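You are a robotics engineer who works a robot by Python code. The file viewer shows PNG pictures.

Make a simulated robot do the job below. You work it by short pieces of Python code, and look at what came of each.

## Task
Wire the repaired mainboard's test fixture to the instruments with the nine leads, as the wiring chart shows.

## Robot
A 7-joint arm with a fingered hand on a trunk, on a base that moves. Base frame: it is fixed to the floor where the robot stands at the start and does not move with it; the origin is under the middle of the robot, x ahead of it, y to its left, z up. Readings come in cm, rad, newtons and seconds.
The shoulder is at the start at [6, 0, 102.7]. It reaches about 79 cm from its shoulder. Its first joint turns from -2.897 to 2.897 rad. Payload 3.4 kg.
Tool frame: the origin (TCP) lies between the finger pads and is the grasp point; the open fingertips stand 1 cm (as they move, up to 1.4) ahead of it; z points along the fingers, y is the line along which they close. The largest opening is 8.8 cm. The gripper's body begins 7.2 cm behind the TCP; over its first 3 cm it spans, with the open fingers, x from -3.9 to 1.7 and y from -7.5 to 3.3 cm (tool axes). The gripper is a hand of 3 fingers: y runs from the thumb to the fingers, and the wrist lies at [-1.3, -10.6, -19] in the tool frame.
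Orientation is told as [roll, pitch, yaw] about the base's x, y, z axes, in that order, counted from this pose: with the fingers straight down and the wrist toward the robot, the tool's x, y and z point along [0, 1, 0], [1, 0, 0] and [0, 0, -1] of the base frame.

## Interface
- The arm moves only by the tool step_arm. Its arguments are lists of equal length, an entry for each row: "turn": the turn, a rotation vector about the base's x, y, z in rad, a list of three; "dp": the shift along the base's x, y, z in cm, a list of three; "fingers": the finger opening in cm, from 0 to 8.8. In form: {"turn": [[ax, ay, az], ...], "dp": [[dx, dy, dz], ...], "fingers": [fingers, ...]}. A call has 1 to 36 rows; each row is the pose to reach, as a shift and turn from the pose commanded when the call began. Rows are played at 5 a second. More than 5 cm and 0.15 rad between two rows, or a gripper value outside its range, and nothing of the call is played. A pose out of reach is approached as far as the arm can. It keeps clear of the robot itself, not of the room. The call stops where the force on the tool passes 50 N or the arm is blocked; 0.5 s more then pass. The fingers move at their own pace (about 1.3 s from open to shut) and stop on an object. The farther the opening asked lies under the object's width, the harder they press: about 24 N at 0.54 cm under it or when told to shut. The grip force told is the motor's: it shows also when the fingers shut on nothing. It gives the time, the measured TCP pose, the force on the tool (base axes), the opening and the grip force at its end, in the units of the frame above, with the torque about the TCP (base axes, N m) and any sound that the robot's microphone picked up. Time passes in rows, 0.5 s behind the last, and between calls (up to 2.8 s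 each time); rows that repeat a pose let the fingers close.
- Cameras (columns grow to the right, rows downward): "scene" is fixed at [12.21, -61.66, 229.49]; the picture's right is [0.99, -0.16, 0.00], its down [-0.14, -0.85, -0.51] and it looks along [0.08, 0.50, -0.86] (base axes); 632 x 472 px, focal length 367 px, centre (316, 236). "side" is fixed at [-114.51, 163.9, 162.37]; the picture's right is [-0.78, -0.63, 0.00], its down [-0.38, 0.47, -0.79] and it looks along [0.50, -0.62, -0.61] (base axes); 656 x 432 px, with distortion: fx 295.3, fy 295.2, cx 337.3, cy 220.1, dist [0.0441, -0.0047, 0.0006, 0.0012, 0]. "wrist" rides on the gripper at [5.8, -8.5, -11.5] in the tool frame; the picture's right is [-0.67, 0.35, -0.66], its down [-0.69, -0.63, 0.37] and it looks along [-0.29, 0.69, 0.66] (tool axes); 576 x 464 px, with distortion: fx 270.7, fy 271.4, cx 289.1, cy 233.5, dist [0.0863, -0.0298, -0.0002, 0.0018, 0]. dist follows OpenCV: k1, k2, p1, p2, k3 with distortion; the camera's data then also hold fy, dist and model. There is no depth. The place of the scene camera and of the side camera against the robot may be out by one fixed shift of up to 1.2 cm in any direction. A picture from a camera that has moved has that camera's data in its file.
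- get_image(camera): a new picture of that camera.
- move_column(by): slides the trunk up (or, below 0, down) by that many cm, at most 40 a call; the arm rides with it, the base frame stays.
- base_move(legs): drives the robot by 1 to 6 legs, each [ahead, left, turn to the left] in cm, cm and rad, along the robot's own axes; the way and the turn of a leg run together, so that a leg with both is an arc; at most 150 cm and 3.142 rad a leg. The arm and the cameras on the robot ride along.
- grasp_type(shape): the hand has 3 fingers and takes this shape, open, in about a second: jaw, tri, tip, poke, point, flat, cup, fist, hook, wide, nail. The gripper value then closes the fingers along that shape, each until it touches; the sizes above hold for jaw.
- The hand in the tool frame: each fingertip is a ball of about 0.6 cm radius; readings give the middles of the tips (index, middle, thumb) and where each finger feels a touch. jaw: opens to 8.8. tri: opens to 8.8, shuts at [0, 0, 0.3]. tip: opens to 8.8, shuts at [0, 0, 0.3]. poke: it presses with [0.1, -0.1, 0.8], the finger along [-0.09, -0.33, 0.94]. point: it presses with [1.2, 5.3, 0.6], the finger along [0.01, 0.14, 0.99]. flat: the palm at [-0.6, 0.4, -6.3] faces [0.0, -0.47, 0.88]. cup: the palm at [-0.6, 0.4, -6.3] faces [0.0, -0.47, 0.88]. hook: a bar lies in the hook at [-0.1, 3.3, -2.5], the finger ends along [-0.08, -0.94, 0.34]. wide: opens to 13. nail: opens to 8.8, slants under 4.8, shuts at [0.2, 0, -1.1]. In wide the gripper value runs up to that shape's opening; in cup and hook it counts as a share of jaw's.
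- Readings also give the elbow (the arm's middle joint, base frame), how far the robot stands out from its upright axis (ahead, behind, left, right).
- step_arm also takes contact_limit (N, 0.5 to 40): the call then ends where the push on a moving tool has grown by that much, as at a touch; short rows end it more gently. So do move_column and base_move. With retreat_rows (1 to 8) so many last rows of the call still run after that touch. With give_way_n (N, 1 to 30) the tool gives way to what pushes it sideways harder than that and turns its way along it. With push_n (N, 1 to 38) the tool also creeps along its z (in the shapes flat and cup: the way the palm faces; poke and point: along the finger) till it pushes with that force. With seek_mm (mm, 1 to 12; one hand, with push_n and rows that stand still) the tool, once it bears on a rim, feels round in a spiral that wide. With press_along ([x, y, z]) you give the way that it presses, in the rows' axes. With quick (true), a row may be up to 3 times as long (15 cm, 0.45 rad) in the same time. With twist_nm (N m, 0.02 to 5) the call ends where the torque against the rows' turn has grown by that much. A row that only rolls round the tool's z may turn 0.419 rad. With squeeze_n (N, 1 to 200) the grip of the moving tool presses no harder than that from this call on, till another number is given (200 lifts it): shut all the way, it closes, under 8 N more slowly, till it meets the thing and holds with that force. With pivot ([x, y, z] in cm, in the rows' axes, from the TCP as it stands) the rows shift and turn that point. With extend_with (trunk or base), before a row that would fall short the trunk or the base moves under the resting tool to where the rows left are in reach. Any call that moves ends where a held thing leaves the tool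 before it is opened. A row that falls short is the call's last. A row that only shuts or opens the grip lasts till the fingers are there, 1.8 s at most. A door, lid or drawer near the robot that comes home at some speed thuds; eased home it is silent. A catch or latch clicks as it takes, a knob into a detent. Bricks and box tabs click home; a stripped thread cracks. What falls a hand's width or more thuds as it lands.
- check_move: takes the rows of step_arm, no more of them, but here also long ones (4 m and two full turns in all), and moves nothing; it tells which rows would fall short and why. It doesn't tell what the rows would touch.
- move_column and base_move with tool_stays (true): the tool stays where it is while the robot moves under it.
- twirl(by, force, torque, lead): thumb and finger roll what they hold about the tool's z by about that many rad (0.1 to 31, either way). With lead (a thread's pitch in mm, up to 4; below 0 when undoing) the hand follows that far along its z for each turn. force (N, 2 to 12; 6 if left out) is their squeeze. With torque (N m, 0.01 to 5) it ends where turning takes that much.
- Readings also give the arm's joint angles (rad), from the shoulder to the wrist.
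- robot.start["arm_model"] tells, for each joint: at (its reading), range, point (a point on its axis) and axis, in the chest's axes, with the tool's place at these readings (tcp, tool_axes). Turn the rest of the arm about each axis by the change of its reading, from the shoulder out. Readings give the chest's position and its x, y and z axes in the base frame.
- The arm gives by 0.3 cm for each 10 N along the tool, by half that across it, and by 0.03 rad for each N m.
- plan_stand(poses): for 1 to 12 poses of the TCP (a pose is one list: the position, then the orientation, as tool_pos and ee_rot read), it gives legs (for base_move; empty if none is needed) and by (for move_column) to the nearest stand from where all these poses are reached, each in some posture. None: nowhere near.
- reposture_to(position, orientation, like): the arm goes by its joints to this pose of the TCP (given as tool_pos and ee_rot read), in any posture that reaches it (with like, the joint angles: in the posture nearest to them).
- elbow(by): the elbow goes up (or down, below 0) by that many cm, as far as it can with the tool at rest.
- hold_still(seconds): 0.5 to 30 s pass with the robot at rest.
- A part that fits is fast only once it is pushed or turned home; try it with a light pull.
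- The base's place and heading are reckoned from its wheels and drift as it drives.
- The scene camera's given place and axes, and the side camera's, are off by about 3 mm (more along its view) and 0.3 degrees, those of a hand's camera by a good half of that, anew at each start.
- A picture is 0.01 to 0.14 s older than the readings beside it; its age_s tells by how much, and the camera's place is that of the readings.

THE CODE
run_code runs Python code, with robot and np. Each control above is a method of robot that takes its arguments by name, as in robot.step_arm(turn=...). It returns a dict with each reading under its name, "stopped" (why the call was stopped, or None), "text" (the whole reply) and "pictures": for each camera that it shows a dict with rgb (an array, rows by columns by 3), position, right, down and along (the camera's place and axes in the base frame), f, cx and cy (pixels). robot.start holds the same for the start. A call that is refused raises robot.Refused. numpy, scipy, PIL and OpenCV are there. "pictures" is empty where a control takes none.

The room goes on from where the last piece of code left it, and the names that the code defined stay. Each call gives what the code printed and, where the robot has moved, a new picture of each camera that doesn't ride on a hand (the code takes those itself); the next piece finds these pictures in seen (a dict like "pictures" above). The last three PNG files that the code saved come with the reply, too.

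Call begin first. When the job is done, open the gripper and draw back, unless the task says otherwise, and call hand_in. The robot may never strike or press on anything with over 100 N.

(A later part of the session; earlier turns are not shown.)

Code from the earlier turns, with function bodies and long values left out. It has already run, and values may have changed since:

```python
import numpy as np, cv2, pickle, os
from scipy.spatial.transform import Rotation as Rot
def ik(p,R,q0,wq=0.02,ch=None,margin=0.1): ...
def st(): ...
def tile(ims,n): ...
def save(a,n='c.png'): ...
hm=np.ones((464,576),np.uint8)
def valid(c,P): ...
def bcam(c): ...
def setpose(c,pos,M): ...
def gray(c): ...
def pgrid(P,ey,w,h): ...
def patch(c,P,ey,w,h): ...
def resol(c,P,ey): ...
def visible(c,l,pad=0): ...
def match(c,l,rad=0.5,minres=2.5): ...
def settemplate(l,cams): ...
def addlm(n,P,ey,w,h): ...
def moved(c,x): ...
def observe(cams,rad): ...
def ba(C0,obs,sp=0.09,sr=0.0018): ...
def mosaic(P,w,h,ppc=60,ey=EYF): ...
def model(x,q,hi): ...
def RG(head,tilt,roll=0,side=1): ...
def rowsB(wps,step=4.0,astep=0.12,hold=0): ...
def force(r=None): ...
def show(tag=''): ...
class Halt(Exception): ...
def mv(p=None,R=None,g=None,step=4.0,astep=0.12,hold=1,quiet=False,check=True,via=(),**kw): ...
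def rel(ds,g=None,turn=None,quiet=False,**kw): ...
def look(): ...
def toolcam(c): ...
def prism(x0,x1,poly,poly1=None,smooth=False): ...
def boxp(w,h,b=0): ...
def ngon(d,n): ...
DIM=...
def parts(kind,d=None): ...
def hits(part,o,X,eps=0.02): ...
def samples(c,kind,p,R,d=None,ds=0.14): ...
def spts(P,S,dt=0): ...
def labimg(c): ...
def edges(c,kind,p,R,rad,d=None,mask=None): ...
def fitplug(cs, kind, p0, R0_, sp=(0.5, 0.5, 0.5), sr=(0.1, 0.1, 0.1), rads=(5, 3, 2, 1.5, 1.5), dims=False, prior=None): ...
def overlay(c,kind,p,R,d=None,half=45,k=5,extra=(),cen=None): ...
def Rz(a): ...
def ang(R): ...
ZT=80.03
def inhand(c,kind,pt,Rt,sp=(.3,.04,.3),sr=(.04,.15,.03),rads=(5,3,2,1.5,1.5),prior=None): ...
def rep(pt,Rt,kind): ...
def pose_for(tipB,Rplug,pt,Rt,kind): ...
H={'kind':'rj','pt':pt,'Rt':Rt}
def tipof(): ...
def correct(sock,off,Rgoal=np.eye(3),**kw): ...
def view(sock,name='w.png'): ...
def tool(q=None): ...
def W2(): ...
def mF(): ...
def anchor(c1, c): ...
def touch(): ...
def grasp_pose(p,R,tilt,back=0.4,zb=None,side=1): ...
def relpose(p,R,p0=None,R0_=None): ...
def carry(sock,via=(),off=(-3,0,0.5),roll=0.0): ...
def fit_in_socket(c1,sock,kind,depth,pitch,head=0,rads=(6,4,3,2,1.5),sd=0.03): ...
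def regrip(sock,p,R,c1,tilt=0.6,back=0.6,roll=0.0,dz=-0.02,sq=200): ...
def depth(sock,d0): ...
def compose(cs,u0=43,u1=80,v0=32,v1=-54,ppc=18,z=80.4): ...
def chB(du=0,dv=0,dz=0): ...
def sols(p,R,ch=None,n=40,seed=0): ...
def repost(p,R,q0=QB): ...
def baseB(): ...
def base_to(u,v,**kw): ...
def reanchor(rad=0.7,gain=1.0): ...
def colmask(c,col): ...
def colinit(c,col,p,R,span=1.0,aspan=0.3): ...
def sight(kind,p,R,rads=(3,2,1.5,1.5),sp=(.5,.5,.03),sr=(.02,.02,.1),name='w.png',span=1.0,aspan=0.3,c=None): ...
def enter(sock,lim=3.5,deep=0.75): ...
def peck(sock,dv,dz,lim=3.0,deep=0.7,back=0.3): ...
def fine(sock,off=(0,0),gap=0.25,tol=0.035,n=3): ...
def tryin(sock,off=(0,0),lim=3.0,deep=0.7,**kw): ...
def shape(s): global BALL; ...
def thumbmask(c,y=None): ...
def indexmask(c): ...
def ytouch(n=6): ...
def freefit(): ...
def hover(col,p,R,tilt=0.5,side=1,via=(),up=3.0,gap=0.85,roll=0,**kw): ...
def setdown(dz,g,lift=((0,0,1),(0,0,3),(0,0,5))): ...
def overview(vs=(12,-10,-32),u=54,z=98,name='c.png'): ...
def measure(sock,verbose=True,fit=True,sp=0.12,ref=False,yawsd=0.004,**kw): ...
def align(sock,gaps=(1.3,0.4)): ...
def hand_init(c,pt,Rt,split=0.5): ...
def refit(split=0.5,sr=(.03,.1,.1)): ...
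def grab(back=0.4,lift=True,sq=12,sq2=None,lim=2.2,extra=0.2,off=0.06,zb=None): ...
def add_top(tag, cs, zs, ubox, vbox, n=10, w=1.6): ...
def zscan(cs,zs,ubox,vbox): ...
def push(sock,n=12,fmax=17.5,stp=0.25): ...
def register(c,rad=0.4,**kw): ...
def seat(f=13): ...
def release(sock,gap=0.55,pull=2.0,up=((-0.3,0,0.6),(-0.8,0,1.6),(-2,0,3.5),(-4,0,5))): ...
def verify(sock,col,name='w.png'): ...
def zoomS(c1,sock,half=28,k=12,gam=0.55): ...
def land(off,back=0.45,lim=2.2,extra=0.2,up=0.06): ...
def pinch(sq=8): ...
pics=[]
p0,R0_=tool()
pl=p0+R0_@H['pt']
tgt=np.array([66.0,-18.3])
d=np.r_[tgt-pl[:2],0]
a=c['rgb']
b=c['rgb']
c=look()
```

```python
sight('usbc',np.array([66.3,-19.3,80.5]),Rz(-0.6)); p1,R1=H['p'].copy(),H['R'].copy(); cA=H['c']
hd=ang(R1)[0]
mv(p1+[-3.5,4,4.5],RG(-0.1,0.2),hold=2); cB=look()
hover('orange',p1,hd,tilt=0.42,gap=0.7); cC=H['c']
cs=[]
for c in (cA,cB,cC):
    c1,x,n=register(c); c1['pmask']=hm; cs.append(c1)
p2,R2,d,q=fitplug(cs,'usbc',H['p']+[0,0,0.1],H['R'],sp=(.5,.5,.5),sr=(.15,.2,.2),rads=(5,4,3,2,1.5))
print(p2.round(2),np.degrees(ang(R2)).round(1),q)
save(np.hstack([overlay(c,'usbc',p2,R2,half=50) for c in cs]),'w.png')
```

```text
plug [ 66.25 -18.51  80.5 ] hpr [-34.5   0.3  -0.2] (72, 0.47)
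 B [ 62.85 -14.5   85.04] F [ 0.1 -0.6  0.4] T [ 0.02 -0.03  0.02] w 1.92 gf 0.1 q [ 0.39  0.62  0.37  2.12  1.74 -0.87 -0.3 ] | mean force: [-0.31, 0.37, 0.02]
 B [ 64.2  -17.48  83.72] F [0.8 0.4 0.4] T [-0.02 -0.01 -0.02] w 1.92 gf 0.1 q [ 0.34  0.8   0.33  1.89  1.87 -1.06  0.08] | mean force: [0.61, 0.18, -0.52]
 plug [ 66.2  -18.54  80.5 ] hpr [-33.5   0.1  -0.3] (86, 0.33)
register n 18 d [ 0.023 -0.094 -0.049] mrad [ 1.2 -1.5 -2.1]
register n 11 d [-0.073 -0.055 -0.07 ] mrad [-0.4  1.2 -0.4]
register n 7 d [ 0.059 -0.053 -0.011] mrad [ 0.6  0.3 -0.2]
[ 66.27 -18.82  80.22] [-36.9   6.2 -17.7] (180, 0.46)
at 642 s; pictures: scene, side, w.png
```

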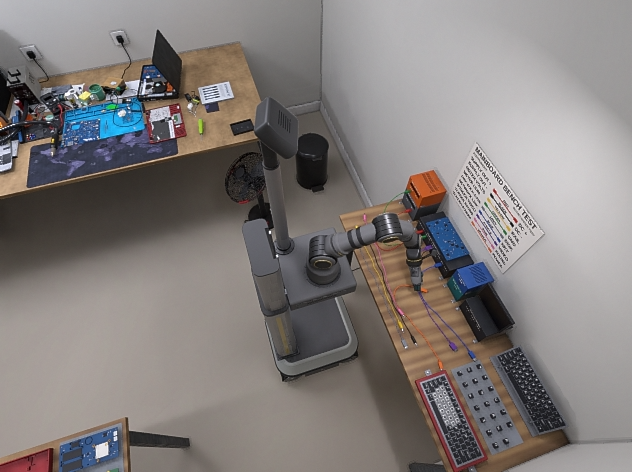

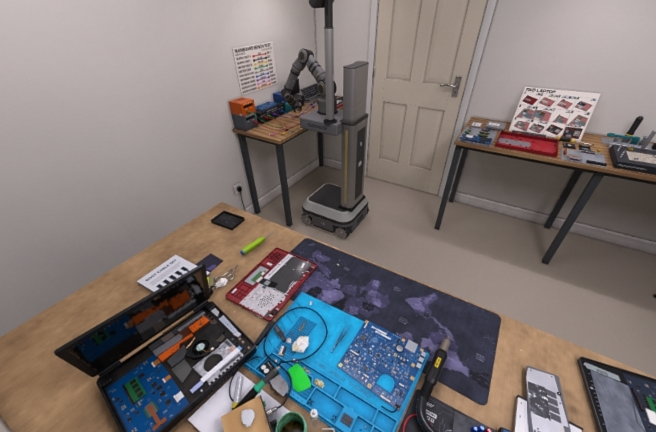

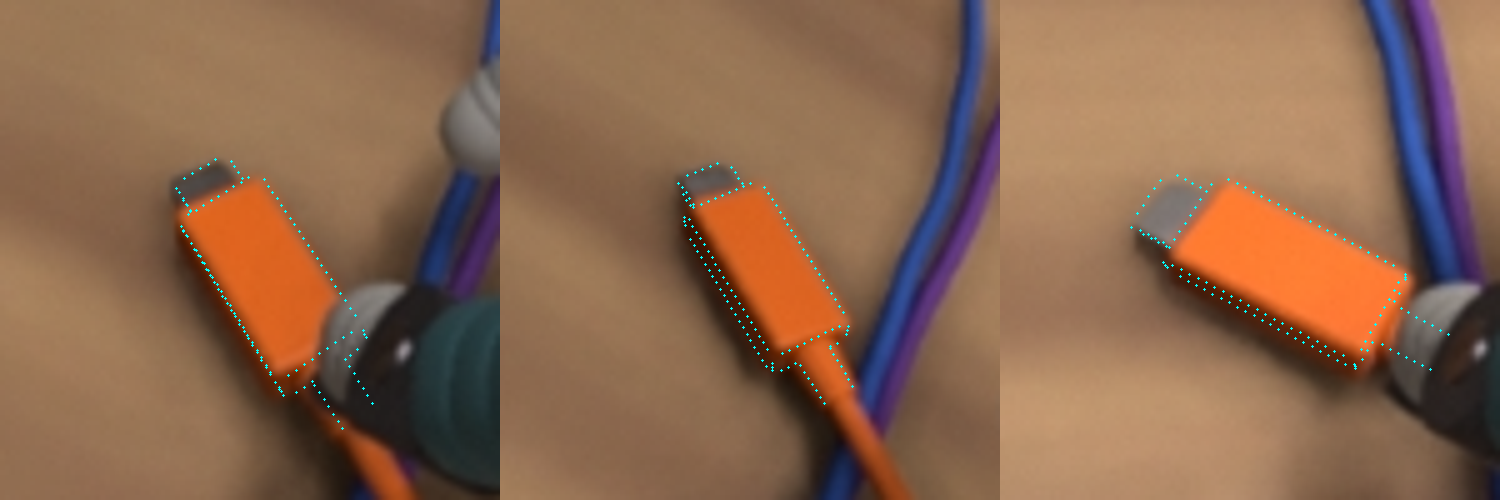

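```python
def fit_resting(c,kind,p,R,sr=(.15,.2,.2)):
    L,W,Hh=DIM[kind][:3]; cor=np.array([[a*L/2,b*W/2,-Hh/2] for a in(-1,1) for b in(-1,1)])
    def prior(p,R): return np.array([((p+cor@R.T)[:,2].min()-ZT)/0.02])
    c['pmask']=hm
    return fitplug([c],kind,p,R,sp=(.5,.5,.5),sr=sr,rads=(5,4,3,2,1.5),prior=prior)
ims=[]
for c in (cA,cB,cC):
    p2,R2,d,q=fit_resting(c,'usbc',H['p']+[0,0,0.05],Rot.from_euler('ZYX',[hd,0.12,0]).as_matrix())
    print(p2.round(2),np.degrees(ang(R2)).round(1),q); ims.append(overlay(c,'usbc',p2,R2,half=50))
save(np.hstack(ims),'w.png')
```

```text
[ 66.21 -18.66  80.57] [-38.    9.8   0.6] (32, 0.1)
[ 66.4  -18.58  80.54] [-37.7   7.9  -2.7] (100, 0.14)
[ 66.22 -18.54  80.53] [-37.4   7.1  -3. ] (66, 0.13)
at 642 s; pictures: w.png
```

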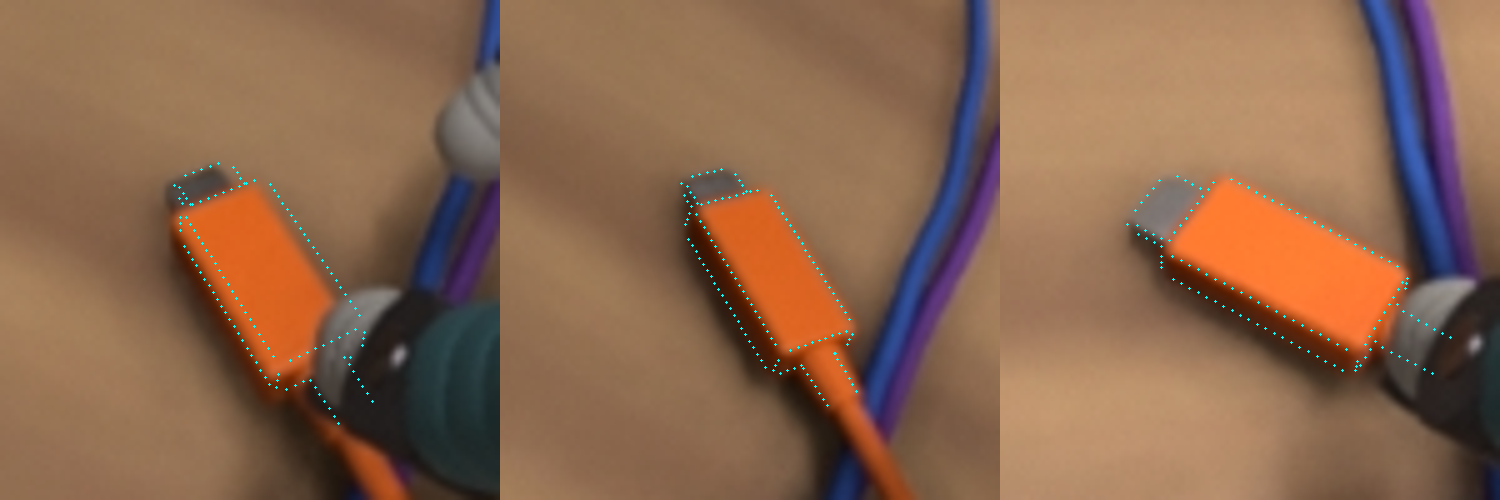

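```python
H['p'],H['R']=p2,R2; H['c']=cC; H['tilt']=0.46
rel([[0,0,0]]*3,g=1.7,quiet=True)
grab(back=0.35,sq=15,sq2=30,lim=2.8,off=0.02)
```

```text
B [ 66.01 -18.21  81.1 ] F [-0.2 -1.1  0.8] T [ 0.01 -0.02 -0.03] w 1.89 gf 0.1 q [ 0.3   0.93  0.29  1.77  1.84 -1.07  0.16] | touch: [-, -, [-0.39, -1.62, 0.91]] ; stopped in row 11: the force on the tool changed by as much as was asked; the commanded pose now lies on the row's line, as far along as the tool got
 B [ 66.01 -18.21  81.08] F [-0.3 -0.1 -0.1] T [-0.02  0.02 -0.03] w 1.04 gf 6.8 q [ 0.3   0.93  0.29  1.77  1.84 -1.07  0.16] | mean force: [0.32, 0.01, 1.05] ; touch: [[-0.09, 0.76, 0.29], -, [-0.01, -0.59, 0.15]]
 in tool [0.257 0.086 0.684] axis [0.833 0.    0.553] | bench tip [ 67.979 -19.832  80.331] head/pitch/roll deg [-37.5   7.   -2.7]
(53, 0.22) touch [ 0.085 -0.059] [[0.08, 1.05, 0.28], [-0.67, -0.3, -4.72], [0.07, -1.0, 0.23]]
 B [ 65.91 -18.29  84.1 ] F [ 0.6 -0.2 -0.6] T [0.   0.   0.01] w 1.01 gf 10.8 q [ 0.32  0.84  0.32  1.81  1.88 -1.09  0.11] | mean force: [0.04, -0.49, -0.03] ; touch: [[0.02, 0.63, 0.28], -, [0.02, -0.61, 0.24]]
 in tool [0.265 0.049 0.629] axis [ 0.836 -0.005  0.548] | bench tip [ 67.893 -19.86   83.415] head/pitch/roll deg [-37.2   6.7  -2.6]
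(54, 0.12) touch [ 0.048 -0.03 ] [[0.08, 1.05, 0.28], [-0.7, -0.2, -4.9], [0.07, -1.0, 0.23]]
at 650 s; pictures: scene, side, w.png
```

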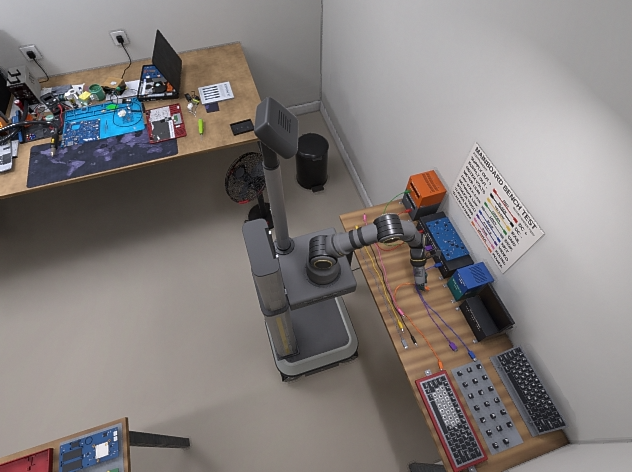

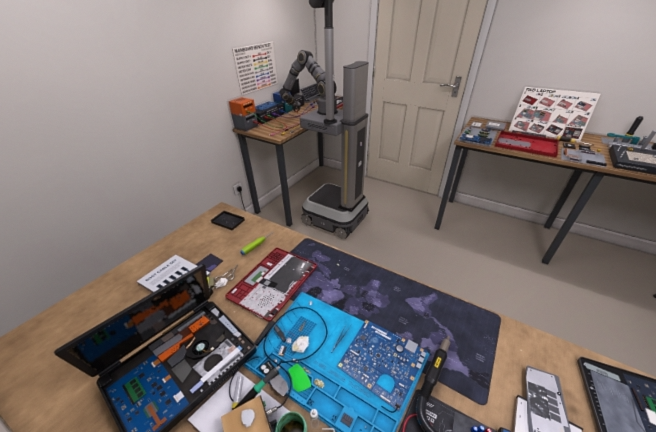

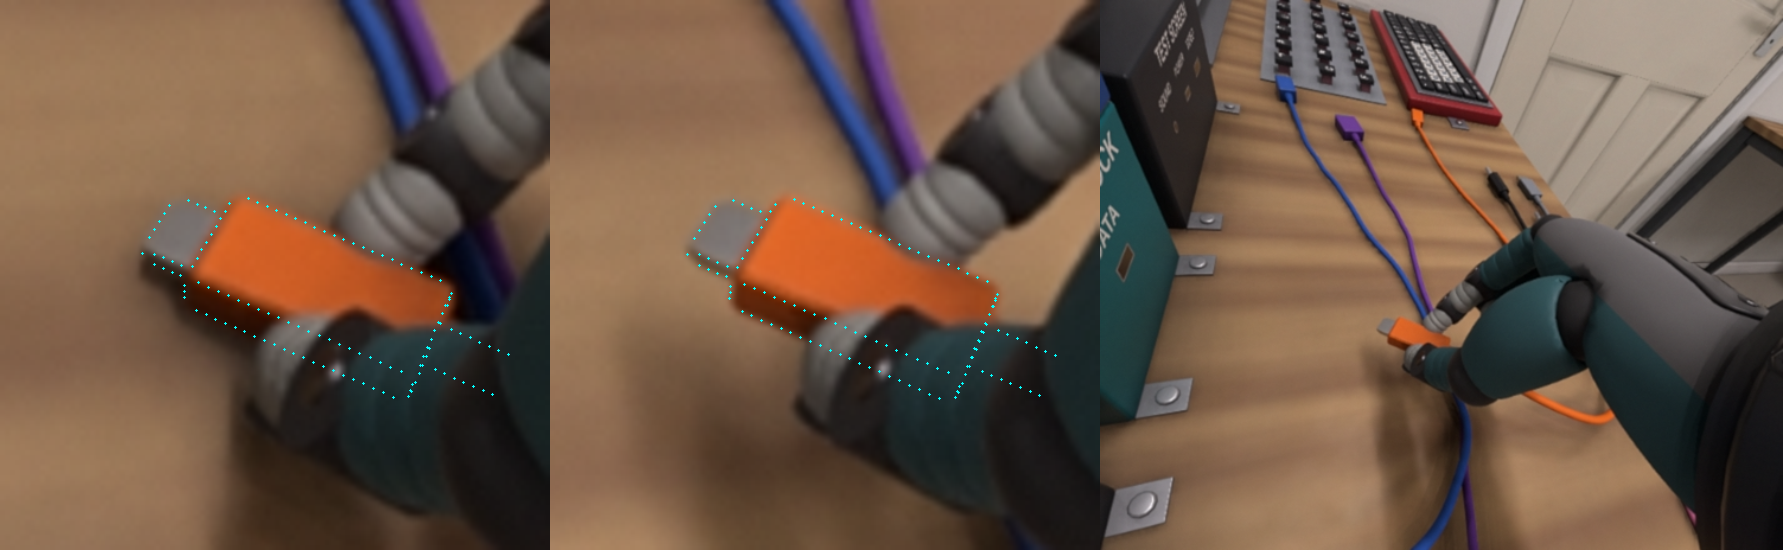

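```python
H['Rt']=H['Rt']@Rot.from_euler('x',0.022).as_matrix()
carry('POWER',via=[([68,-15.5,85.5],RG(-0.15,0.55))])
refit(0.5)
align('POWER')
save(zoomS(H['c'],'POWER'),'z.png')
```

```text
B [ 71.65 -13.76  85.35] F [ 0.2 -0.1  0.1] T [ 0.02  0.03 -0.01] w 1.01 gf 10.9 q [ 0.27  0.73  0.25  2.02  1.27 -0.76  0.22] | mean force: [1.04, -0.17, -0.52] ; touch: [[0.02, 0.66, 0.26], -, [-0.07, -0.61, 0.15]]
 in tool [0.283 0.039 0.606] axis [ 0.856 -0.027  0.517] | bench tip [ 74.247 -13.762  85.069] head/pitch/roll deg [ 1.  -2.2 -0. ]
(52, 0.13) touch [0.04  0.004] [[0.08, 1.05, 0.28], [-0.7, -0.2, -4.9], [0.07, -1.0, 0.23]]
 tip [-3.02  0.12  0.53] hpr [ 1.  -2.2  0. ] (52, 0.13) lm 17 d [ 0.04 -0.07 -0.11] pt [0.29 0.03 0.59] ax [ 0.857 -0.028  0.514] w 1.01 gf 10.9
 tip [-1.27 -0.04 -0.  ] hpr [ 0.4 -0.3  0.1] (53, 0.12) lm 17 d [ 0.14 -0.05  0.08] pt [0.28 0.03 0.59] ax [ 0.858 -0.028  0.512] w 1.01 gf 11.1
 tip [-0.4  -0.    0.06] hpr [-0.  -1.1  0.3] (47, 0.11) lm 13 d [ 0.09 -0.02 -0.03] pt [0.3  0.03 0.62] ax [ 0.869 -0.028  0.495] w 0.89 gf 10.5
at 654 s; pictures: scene, side, w.png, z.png
```

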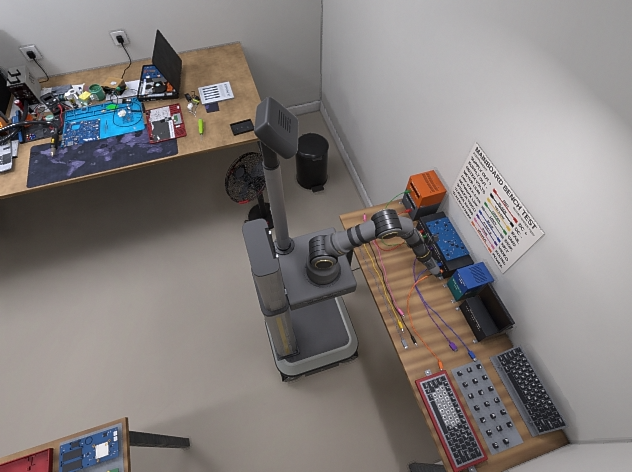

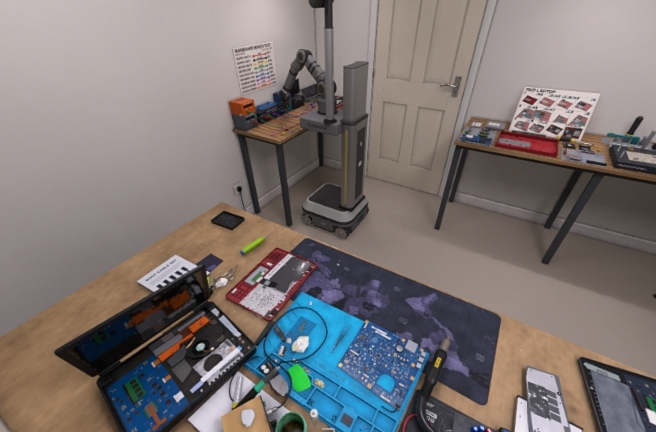

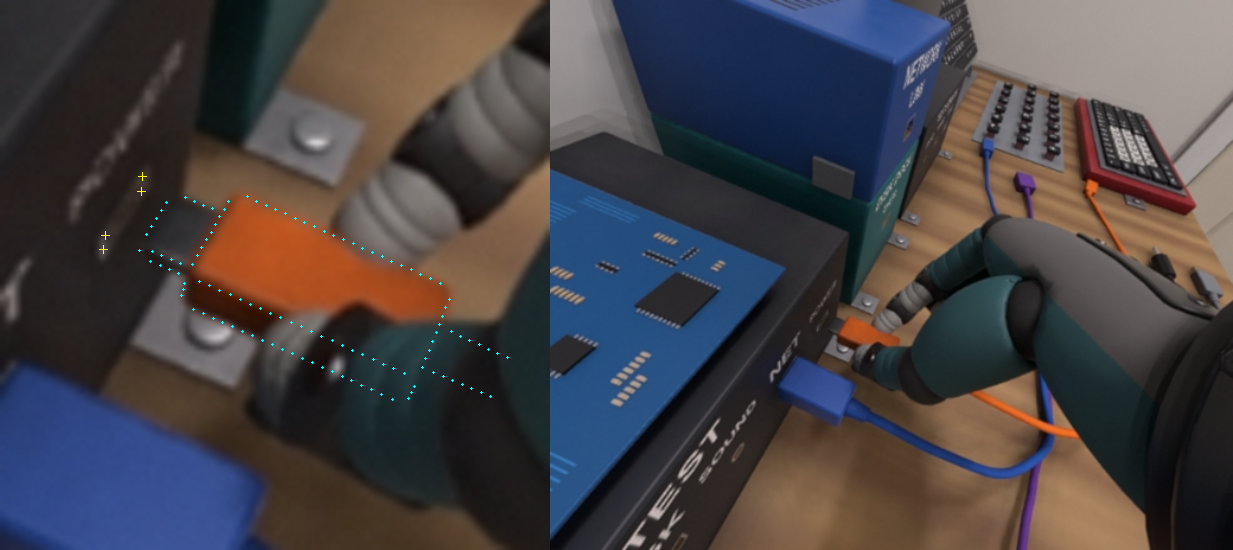

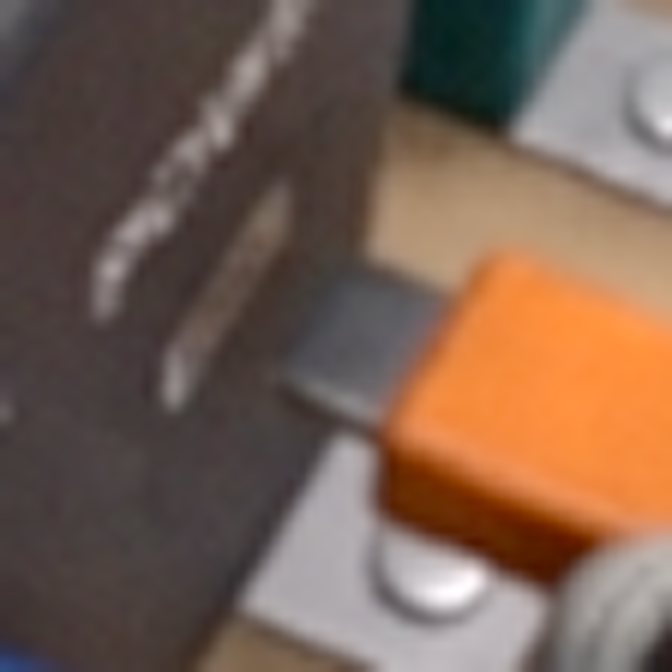

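```python
d=tryin('POWER',lim=3.5,deep=0.5); print(d, mF().round(1)); measure('POWER',sp=0.12,sr=(.01,.05,.02)); view('POWER'); save(zoomS(H['c'],'POWER'),'z.png')
```

```text
tip [-0.4  -0.    0.07] hpr [-0.1 -1.4  0.4] (46, 0.1) lm 13 d [ 0.09 -0.02 -0.03] pt [0.29 0.03 0.62] ax [ 0.871 -0.028  0.491] w 0.89 gf 10.5
 tip [-0.22 -0.02 -0.06] hpr [-0.1 -1.5  0.4] (44, 0.11) lm 13 d [-0.04 -0.03  0.01] pt [0.3  0.03 0.61] ax [ 0.873 -0.028  0.487] w 0.88 gf 10.1
 tip [-0.24 -0.08  0.02] hpr [-0.1 -1.8  0.5] (46, 0.13) lm 12 d [-0.04 -0.06 -0.06] pt [0.3  0.03 0.62] ax [ 0.874 -0.028  0.484] w 0.88 gf 11.0
 tip [-0.22  0.05 -0.01] hpr [-0.  -1.7  0.5] (44, 0.12) lm 13 d [ 0.    0.02 -0.1 ] pt [0.3  0.03 0.61] ax [ 0.874 -0.028  0.485] w 0.88 gf 10.6
 B [ 74.87 -13.91  84.86] F [-2.2 -0.5 -0.7] T [-0.01 -0.01 -0.01] w 0.85 gf 20.0 q [ 0.26  0.81  0.26  1.83  1.44 -0.76  0.01] | touch: [[0.07, 0.67, 0.31], -, [0.06, -0.67, 0.12]] ; stopped in row 7: the force on the tool changed by as much as was asked; the commanded pose now lies on the row's line, as far along as the tool got
 tip [ 0.13 -0.02  0.01] hpr [-0.  -1.7  0.5] None lm 10 d [-0.03 -0.02 -0.08] pt [0.3  0.03 0.61] ax [ 0.874 -0.028  0.485] w 0.85 gf 20.0
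 tip [ 0.09 -0.01  0.06] hpr [-0.  -0.7  0.5] (47, 0.2) lm 10 d [-0.03 -0.02 -0.08] pt [0.3  0.02 0.52] ax [ 0.865 -0.028  0.501] w 0.85 gf 20.0
0.13231727541143812 [-2.2 -0.5 -0.7]
 tip [ 0.09 -0.01  0.07] hpr [-0.  -0.7  0.6] (47, 0.18) lm 10 d [-0.03 -0.02 -0.08] pt [0.31 0.02 0.51] ax [ 0.865 -0.028  0.501] w 0.85 gf 20.0
at 658 s; pictures: scene, side, w.png, z.png
```

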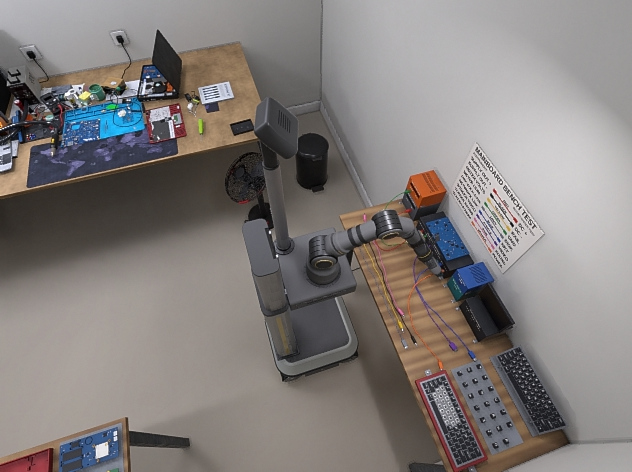

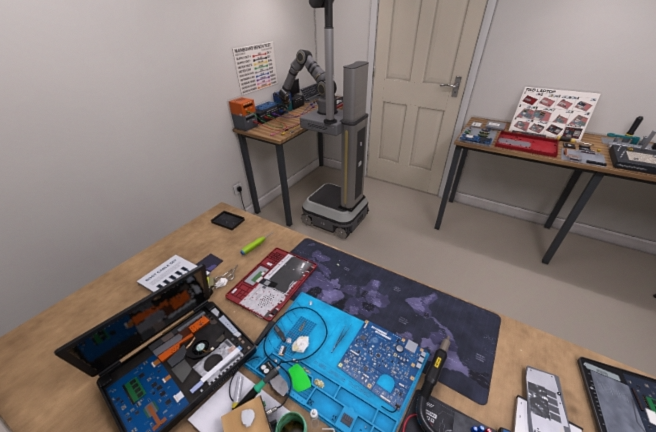

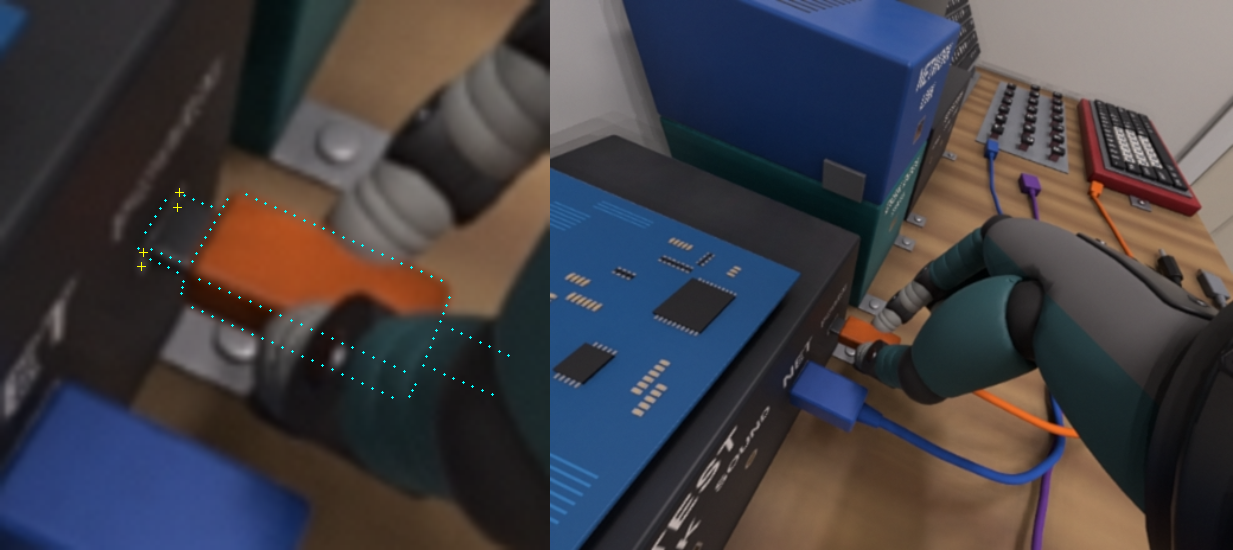

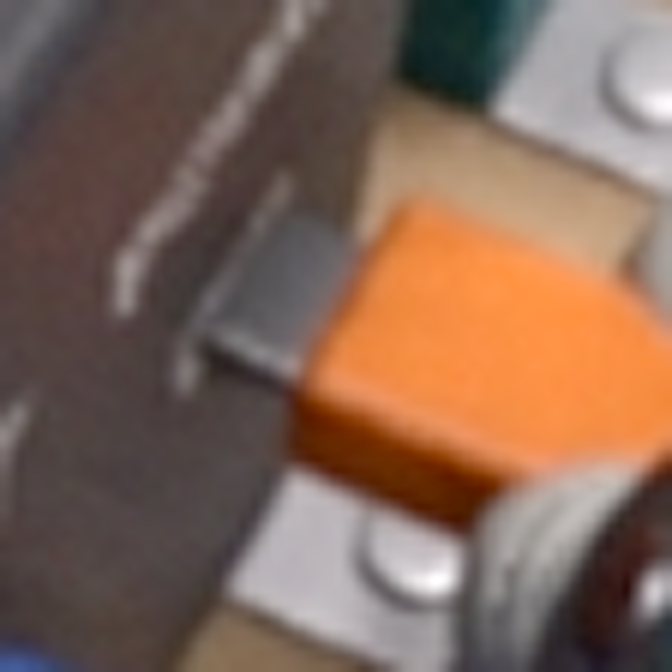

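```python
rel([[0,0,0]]*1,g=0.0,squeeze_n=200,quiet=True)
s=push('POWER',n=4,stp=0.16,fmax=9.5)
save(zoomS(H['c'],'POWER'),'z.png')
```

```text
F [-3.6  0.3  0.2] [[0.03, 0.72, 0.29], None, [0.0, -0.55, 0.15]] []  tip [ 0.1  -0.05 -0.  ] hpr [-0.   0.2  0.6] (46, 0.13) lm 10 d [-0.01  0.   -0.12] pt [0.22 0.03 0.53] ax [ 0.857 -0.028  0.514] w 0.8 gf 23.8
 F [-4.9 -0.6  0.3] [[-0.04, 0.68, 0.29], None, [-0.01, -0.53, 0.11]] []  tip [ 0.08 -0.06 -0.02] hpr [-0.1  1.2  0.6] (44, 0.16) lm 9 d [-0.01  0.01 -0.12] pt [0.17 0.03 0.49] ax [ 0.85  -0.028  0.527] w 0.77 gf 23.7
 F [-7.8 -0.3  0.6] [[0.01, 0.69, 0.2], None, [-0.12, -0.55, 0.14]] []  tip [ 0.13 -0.14 -0.1 ] hpr [-0.1  3.6  0.6] (47, 0.36) lm 9 d [-0.14 -0.03 -0.03] pt [0.1  0.04 0.48] ax [ 0.826 -0.028  0.563] w 0.79 gf 24.0
 F [-9.1  0.1  0.5] [[0.0, 0.68, 0.24], None, [-0.03, -0.64, 0.2]] []  tip [ 0.22 -0.09 -0.06] hpr [-0.1  3.9  0.5] (37, 0.16) lm 8 d [-0.04 -0.06 -0.17] pt [0.12 0.03 0.45] ax [ 0.823 -0.028  0.567] w 0.8 gf 24.3
at 663 s; pictures: scene, side, w.png, z.png
```

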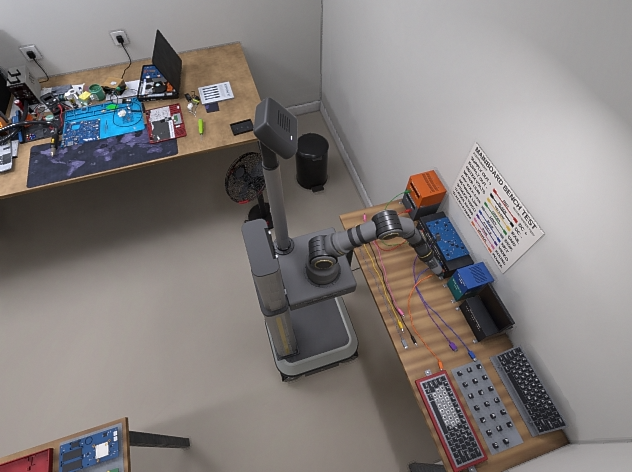

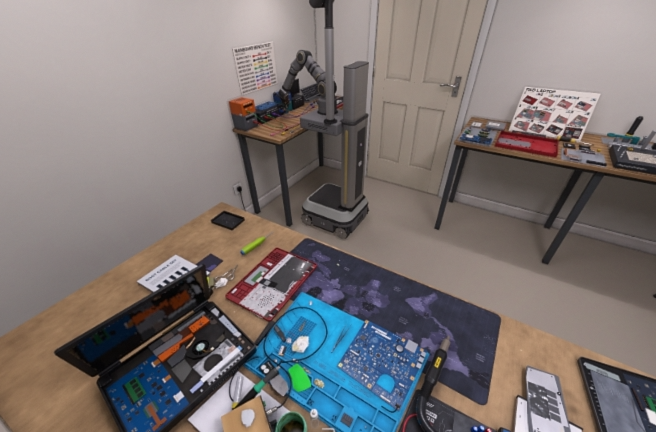

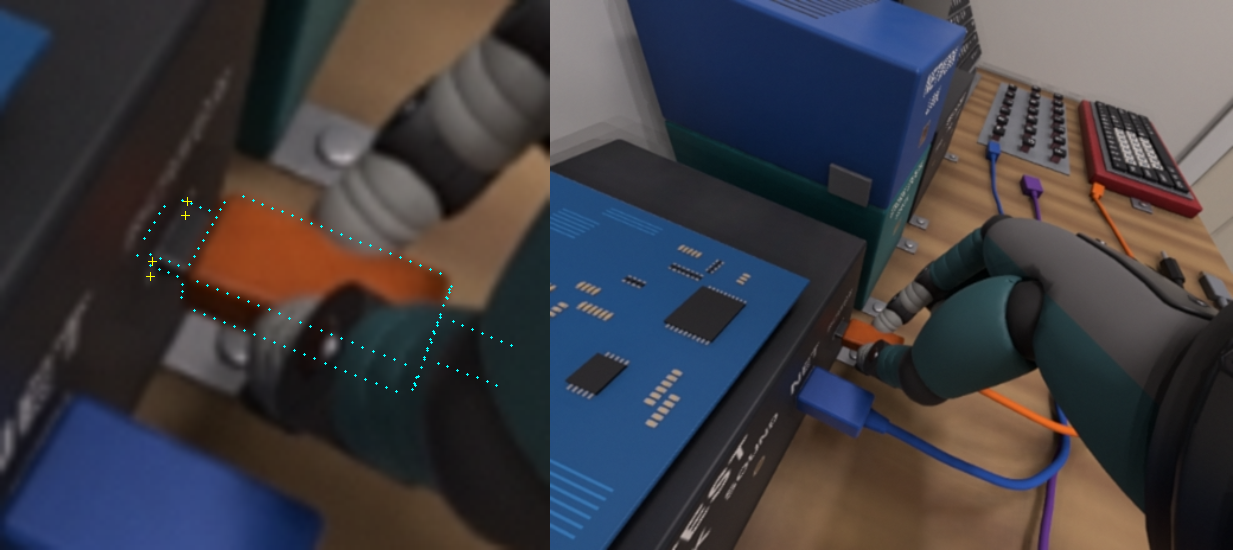

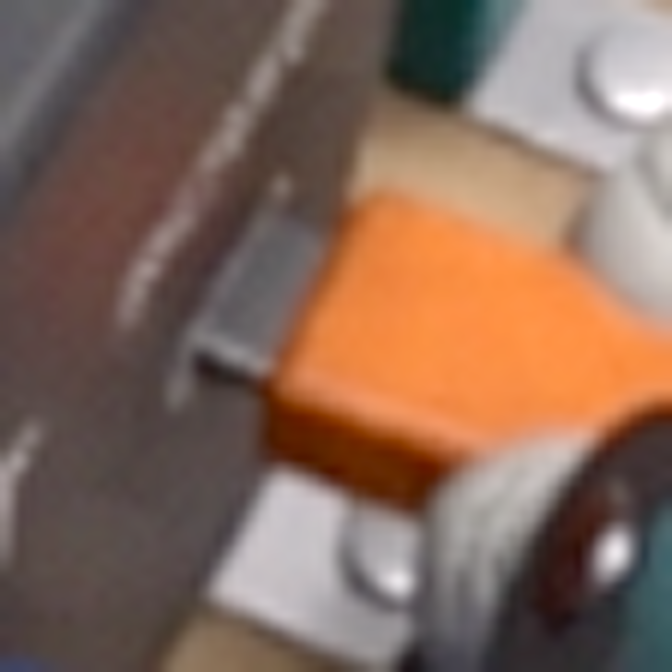

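```python
rel([[0.03,0.02,-0.06],[0.05,0.03,-0.11],[0.05,0.03,-0.11]],quiet=True)
s=push('POWER',n=6,stp=0.16)
save(zoomS(H['c'],'POWER'),'z.png')
if s:
    seat(); release('POWER',gap=0.45); verify('POWER','orange','v.png')
```

```text
F [-12.    0.2   0.9] [[-0.01, 0.72, 0.28], None, [-0.02, -0.64, 0.19]] []  tip [ 0.3  -0.08 -0.09] hpr [-0.1  1.1  0.5] (42, 0.1) lm 8 d [ 0.06 -0.07 -0.12] pt [0.13 0.03 0.43] ax [ 0.85  -0.028  0.525] w 0.78 gf 24.4
 F [-10.2   0.6   0.7] [[0.14, 0.66, 0.32], None, [0.12, -0.6, 0.25]] ['heard: snap']  tip [ 0.64 -0.04 -0.  ] hpr [-0.1  0.5  0.6] (33, 0.12) lm 8 d [-0.   -0.18 -0.02] pt [0.19 0.03 0.46] ax [ 0.856 -0.028  0.517] w 0.79 gf 24.1
 F [-12.4   1.5   1.2] [[0.15, 0.7, 0.31], None, [0.12, -0.58, 0.14]] []  tip [ 0.64 -0.05 -0.03] hpr [-0.2  0.4  0.5] (33, 0.17) lm 8 d [-0.01 -0.19 -0.03] pt [0.13 0.04 0.47] ax [ 0.858 -0.028  0.513] w 0.83 gf 23.9
 seat [-14.6   2.    1.1]
 pull test [2.6 0.8 0.2] None
 B [ 75.36 -13.89  84.74] F [ 0.3 -1.5  1.1] T [ 0.04  0.02 -0.04] w 1.54 gf 0.1 q [ 0.25  0.83  0.26  1.81  1.45 -0.77 -0.  ] | mean force: [0.53, -1.06, 1.04] ; touch: [-, -, [0.0, -2.31, -0.29]]
 B [ 71.34 -13.89  89.68] F [ 0.   0.1 -0.7] T [-0.03 -0.01  0.04] w 1.72 gf 0.0 q [ 0.29  0.58  0.28  2.04  1.5  -0.74 -0.02] | 
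register n 17 d [ 0.067 -0.058 -0.033] mrad [ 1.7  1.2 -0.8]
 gap to the front -0.0 (99, 0.21)
at 676 s; pictures: scene, side, w.png, z.png, v.png
```

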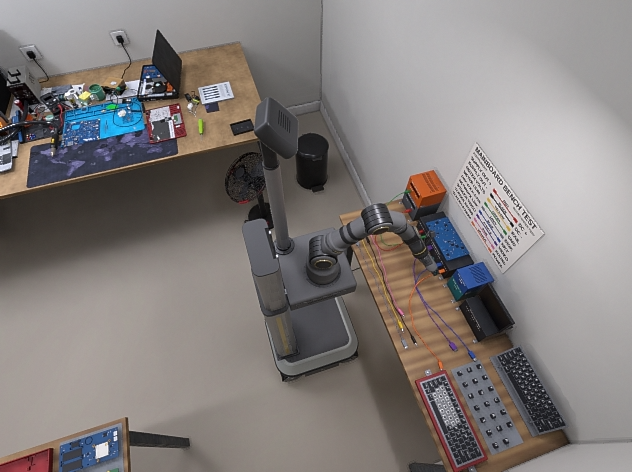

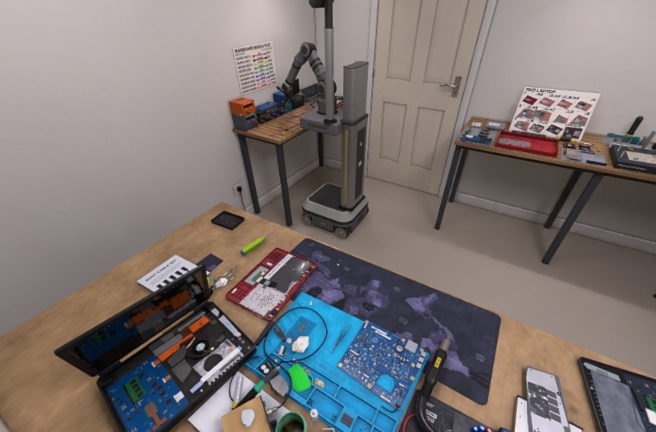

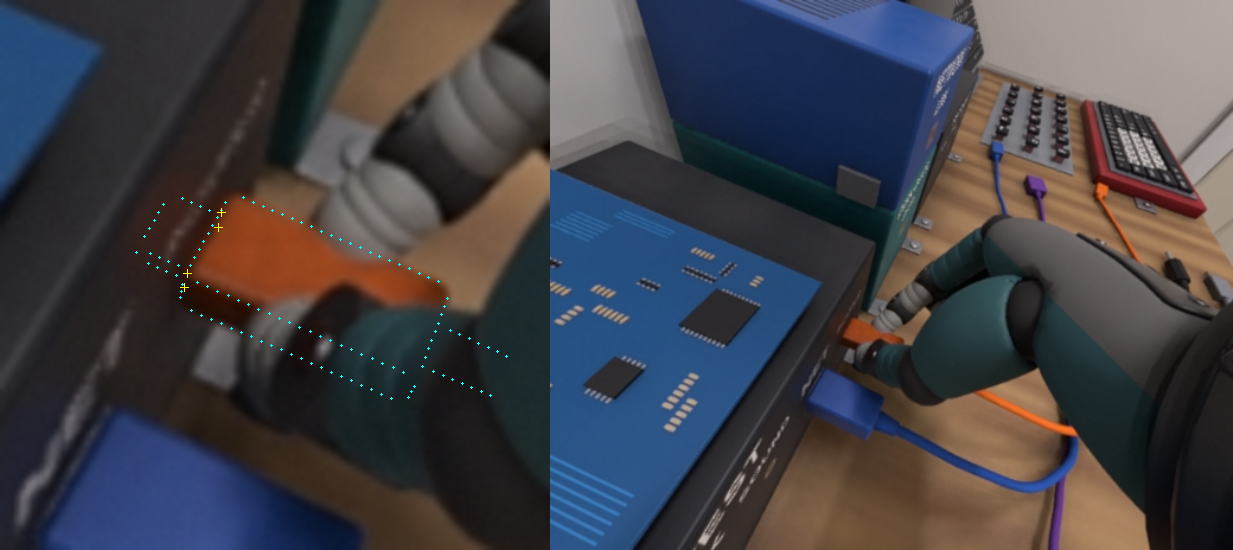

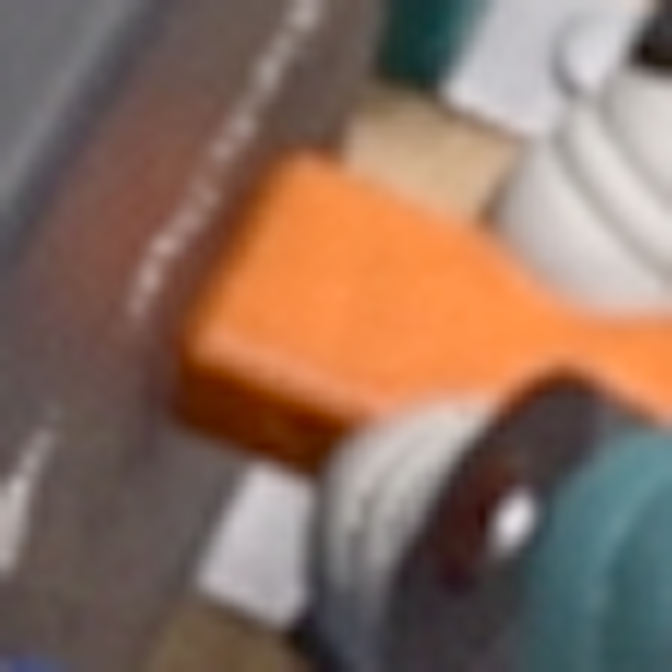

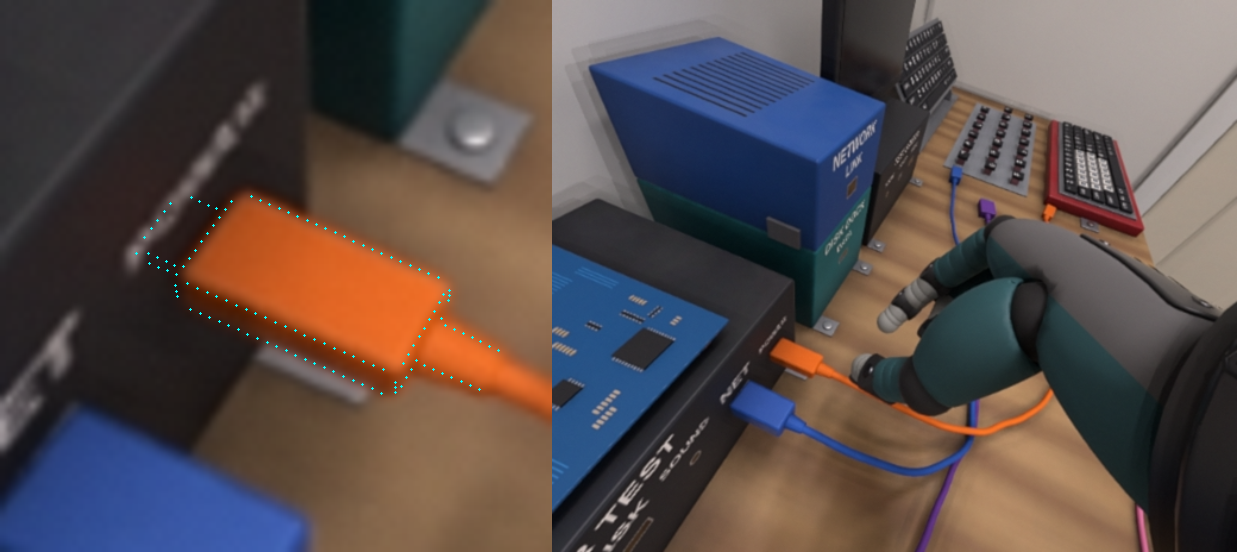

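```python
mv([66,-6,96],RG(0.4,0.35),via=[([69,-13,94],RG(0,0.5))],hold=1,quiet=True)
base_to(19.3,6)
reanchor()
pics=[]
for p_,hd,t in(([60,8,96],1.0,0.15),([56,17,93],1.3,0.25)):
    try:
        mv(p_,RG(hd,t),hold=2); pics.append(look())
    except Exception as e: print(p_,e)
save(compose(pics,v0=32,v1=-30,ppc=22),'top.png'); save(pics[-1]['rgb'],'w.png')
```

```text
B [66.02  2.06 95.99] F [-0.2 -1.3 -0.4] T [-0.01  0.01 -0.02] w 1.72 gf 0.0 q [ 0.31  0.18  0.42  2.3   1.77 -0.6  -0.6 ] | 
 base (array([18.918,  5.724]), np.float64(-0.000624904126960063))
register n 30 d [-0.108  0.112  0.039] mrad [ 3.   2.6 -3.1]
 B [59.93  8.06 96.09] F [-0.3  0.   0.4] T [ 0.01  0.02 -0.02] w 1.72 gf 0.1 q [ 0.28 -0.07  0.45  2.52  1.91 -0.32 -1.22] | mean force: [-0.69, 0.29, 0.01]
[56, 17, 93] would fall short: row 1, 2, 3, 4, 5 (row 1: joint 4 at its end (1 is at the shoulder); short by 0.5 cm and 0.017 rad; the last pose is in reach with the trunk moved by -10.0 cm; with extend_with the robot looks for a place from which the rows are in reach)
fingertips at the last pose, as now bent (base frame): [[54.3, 24.7, 92.6], [52.4, 23.2, 96.5], [51.4, 25.0, 92.7]]
at 681 s; pictures: scene, side, top.png, w.png
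```

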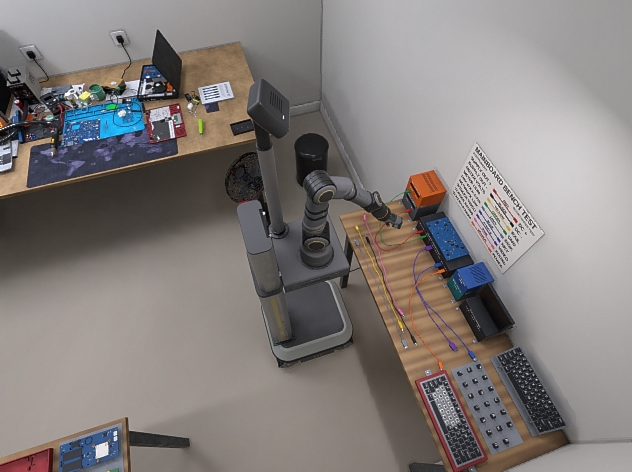

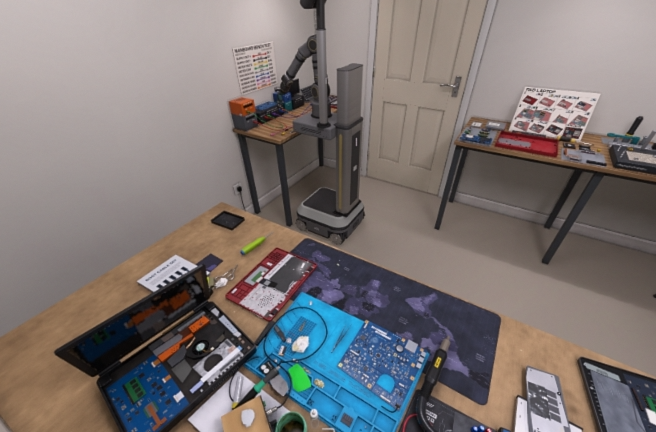

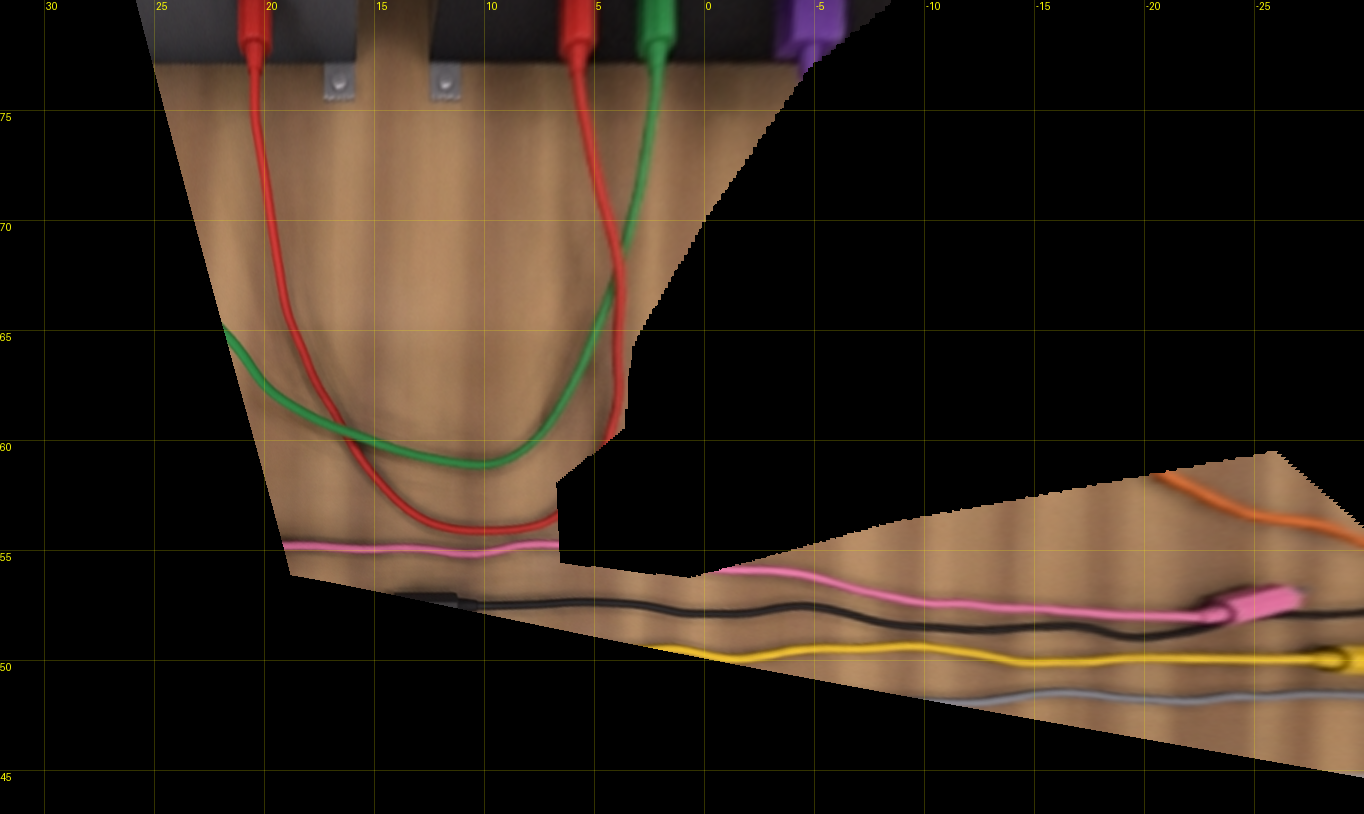

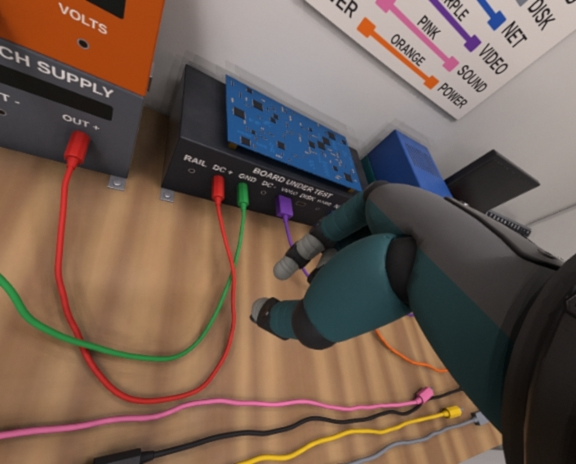

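```python
import inspect
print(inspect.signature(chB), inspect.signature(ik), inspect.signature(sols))
print(chB())
```

```text
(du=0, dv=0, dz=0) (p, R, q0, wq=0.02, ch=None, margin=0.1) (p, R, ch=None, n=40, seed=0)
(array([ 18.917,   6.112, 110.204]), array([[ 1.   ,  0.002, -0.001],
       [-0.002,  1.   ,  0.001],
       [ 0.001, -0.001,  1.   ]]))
at 681 s; pictures: none, as the robot has not moved
```

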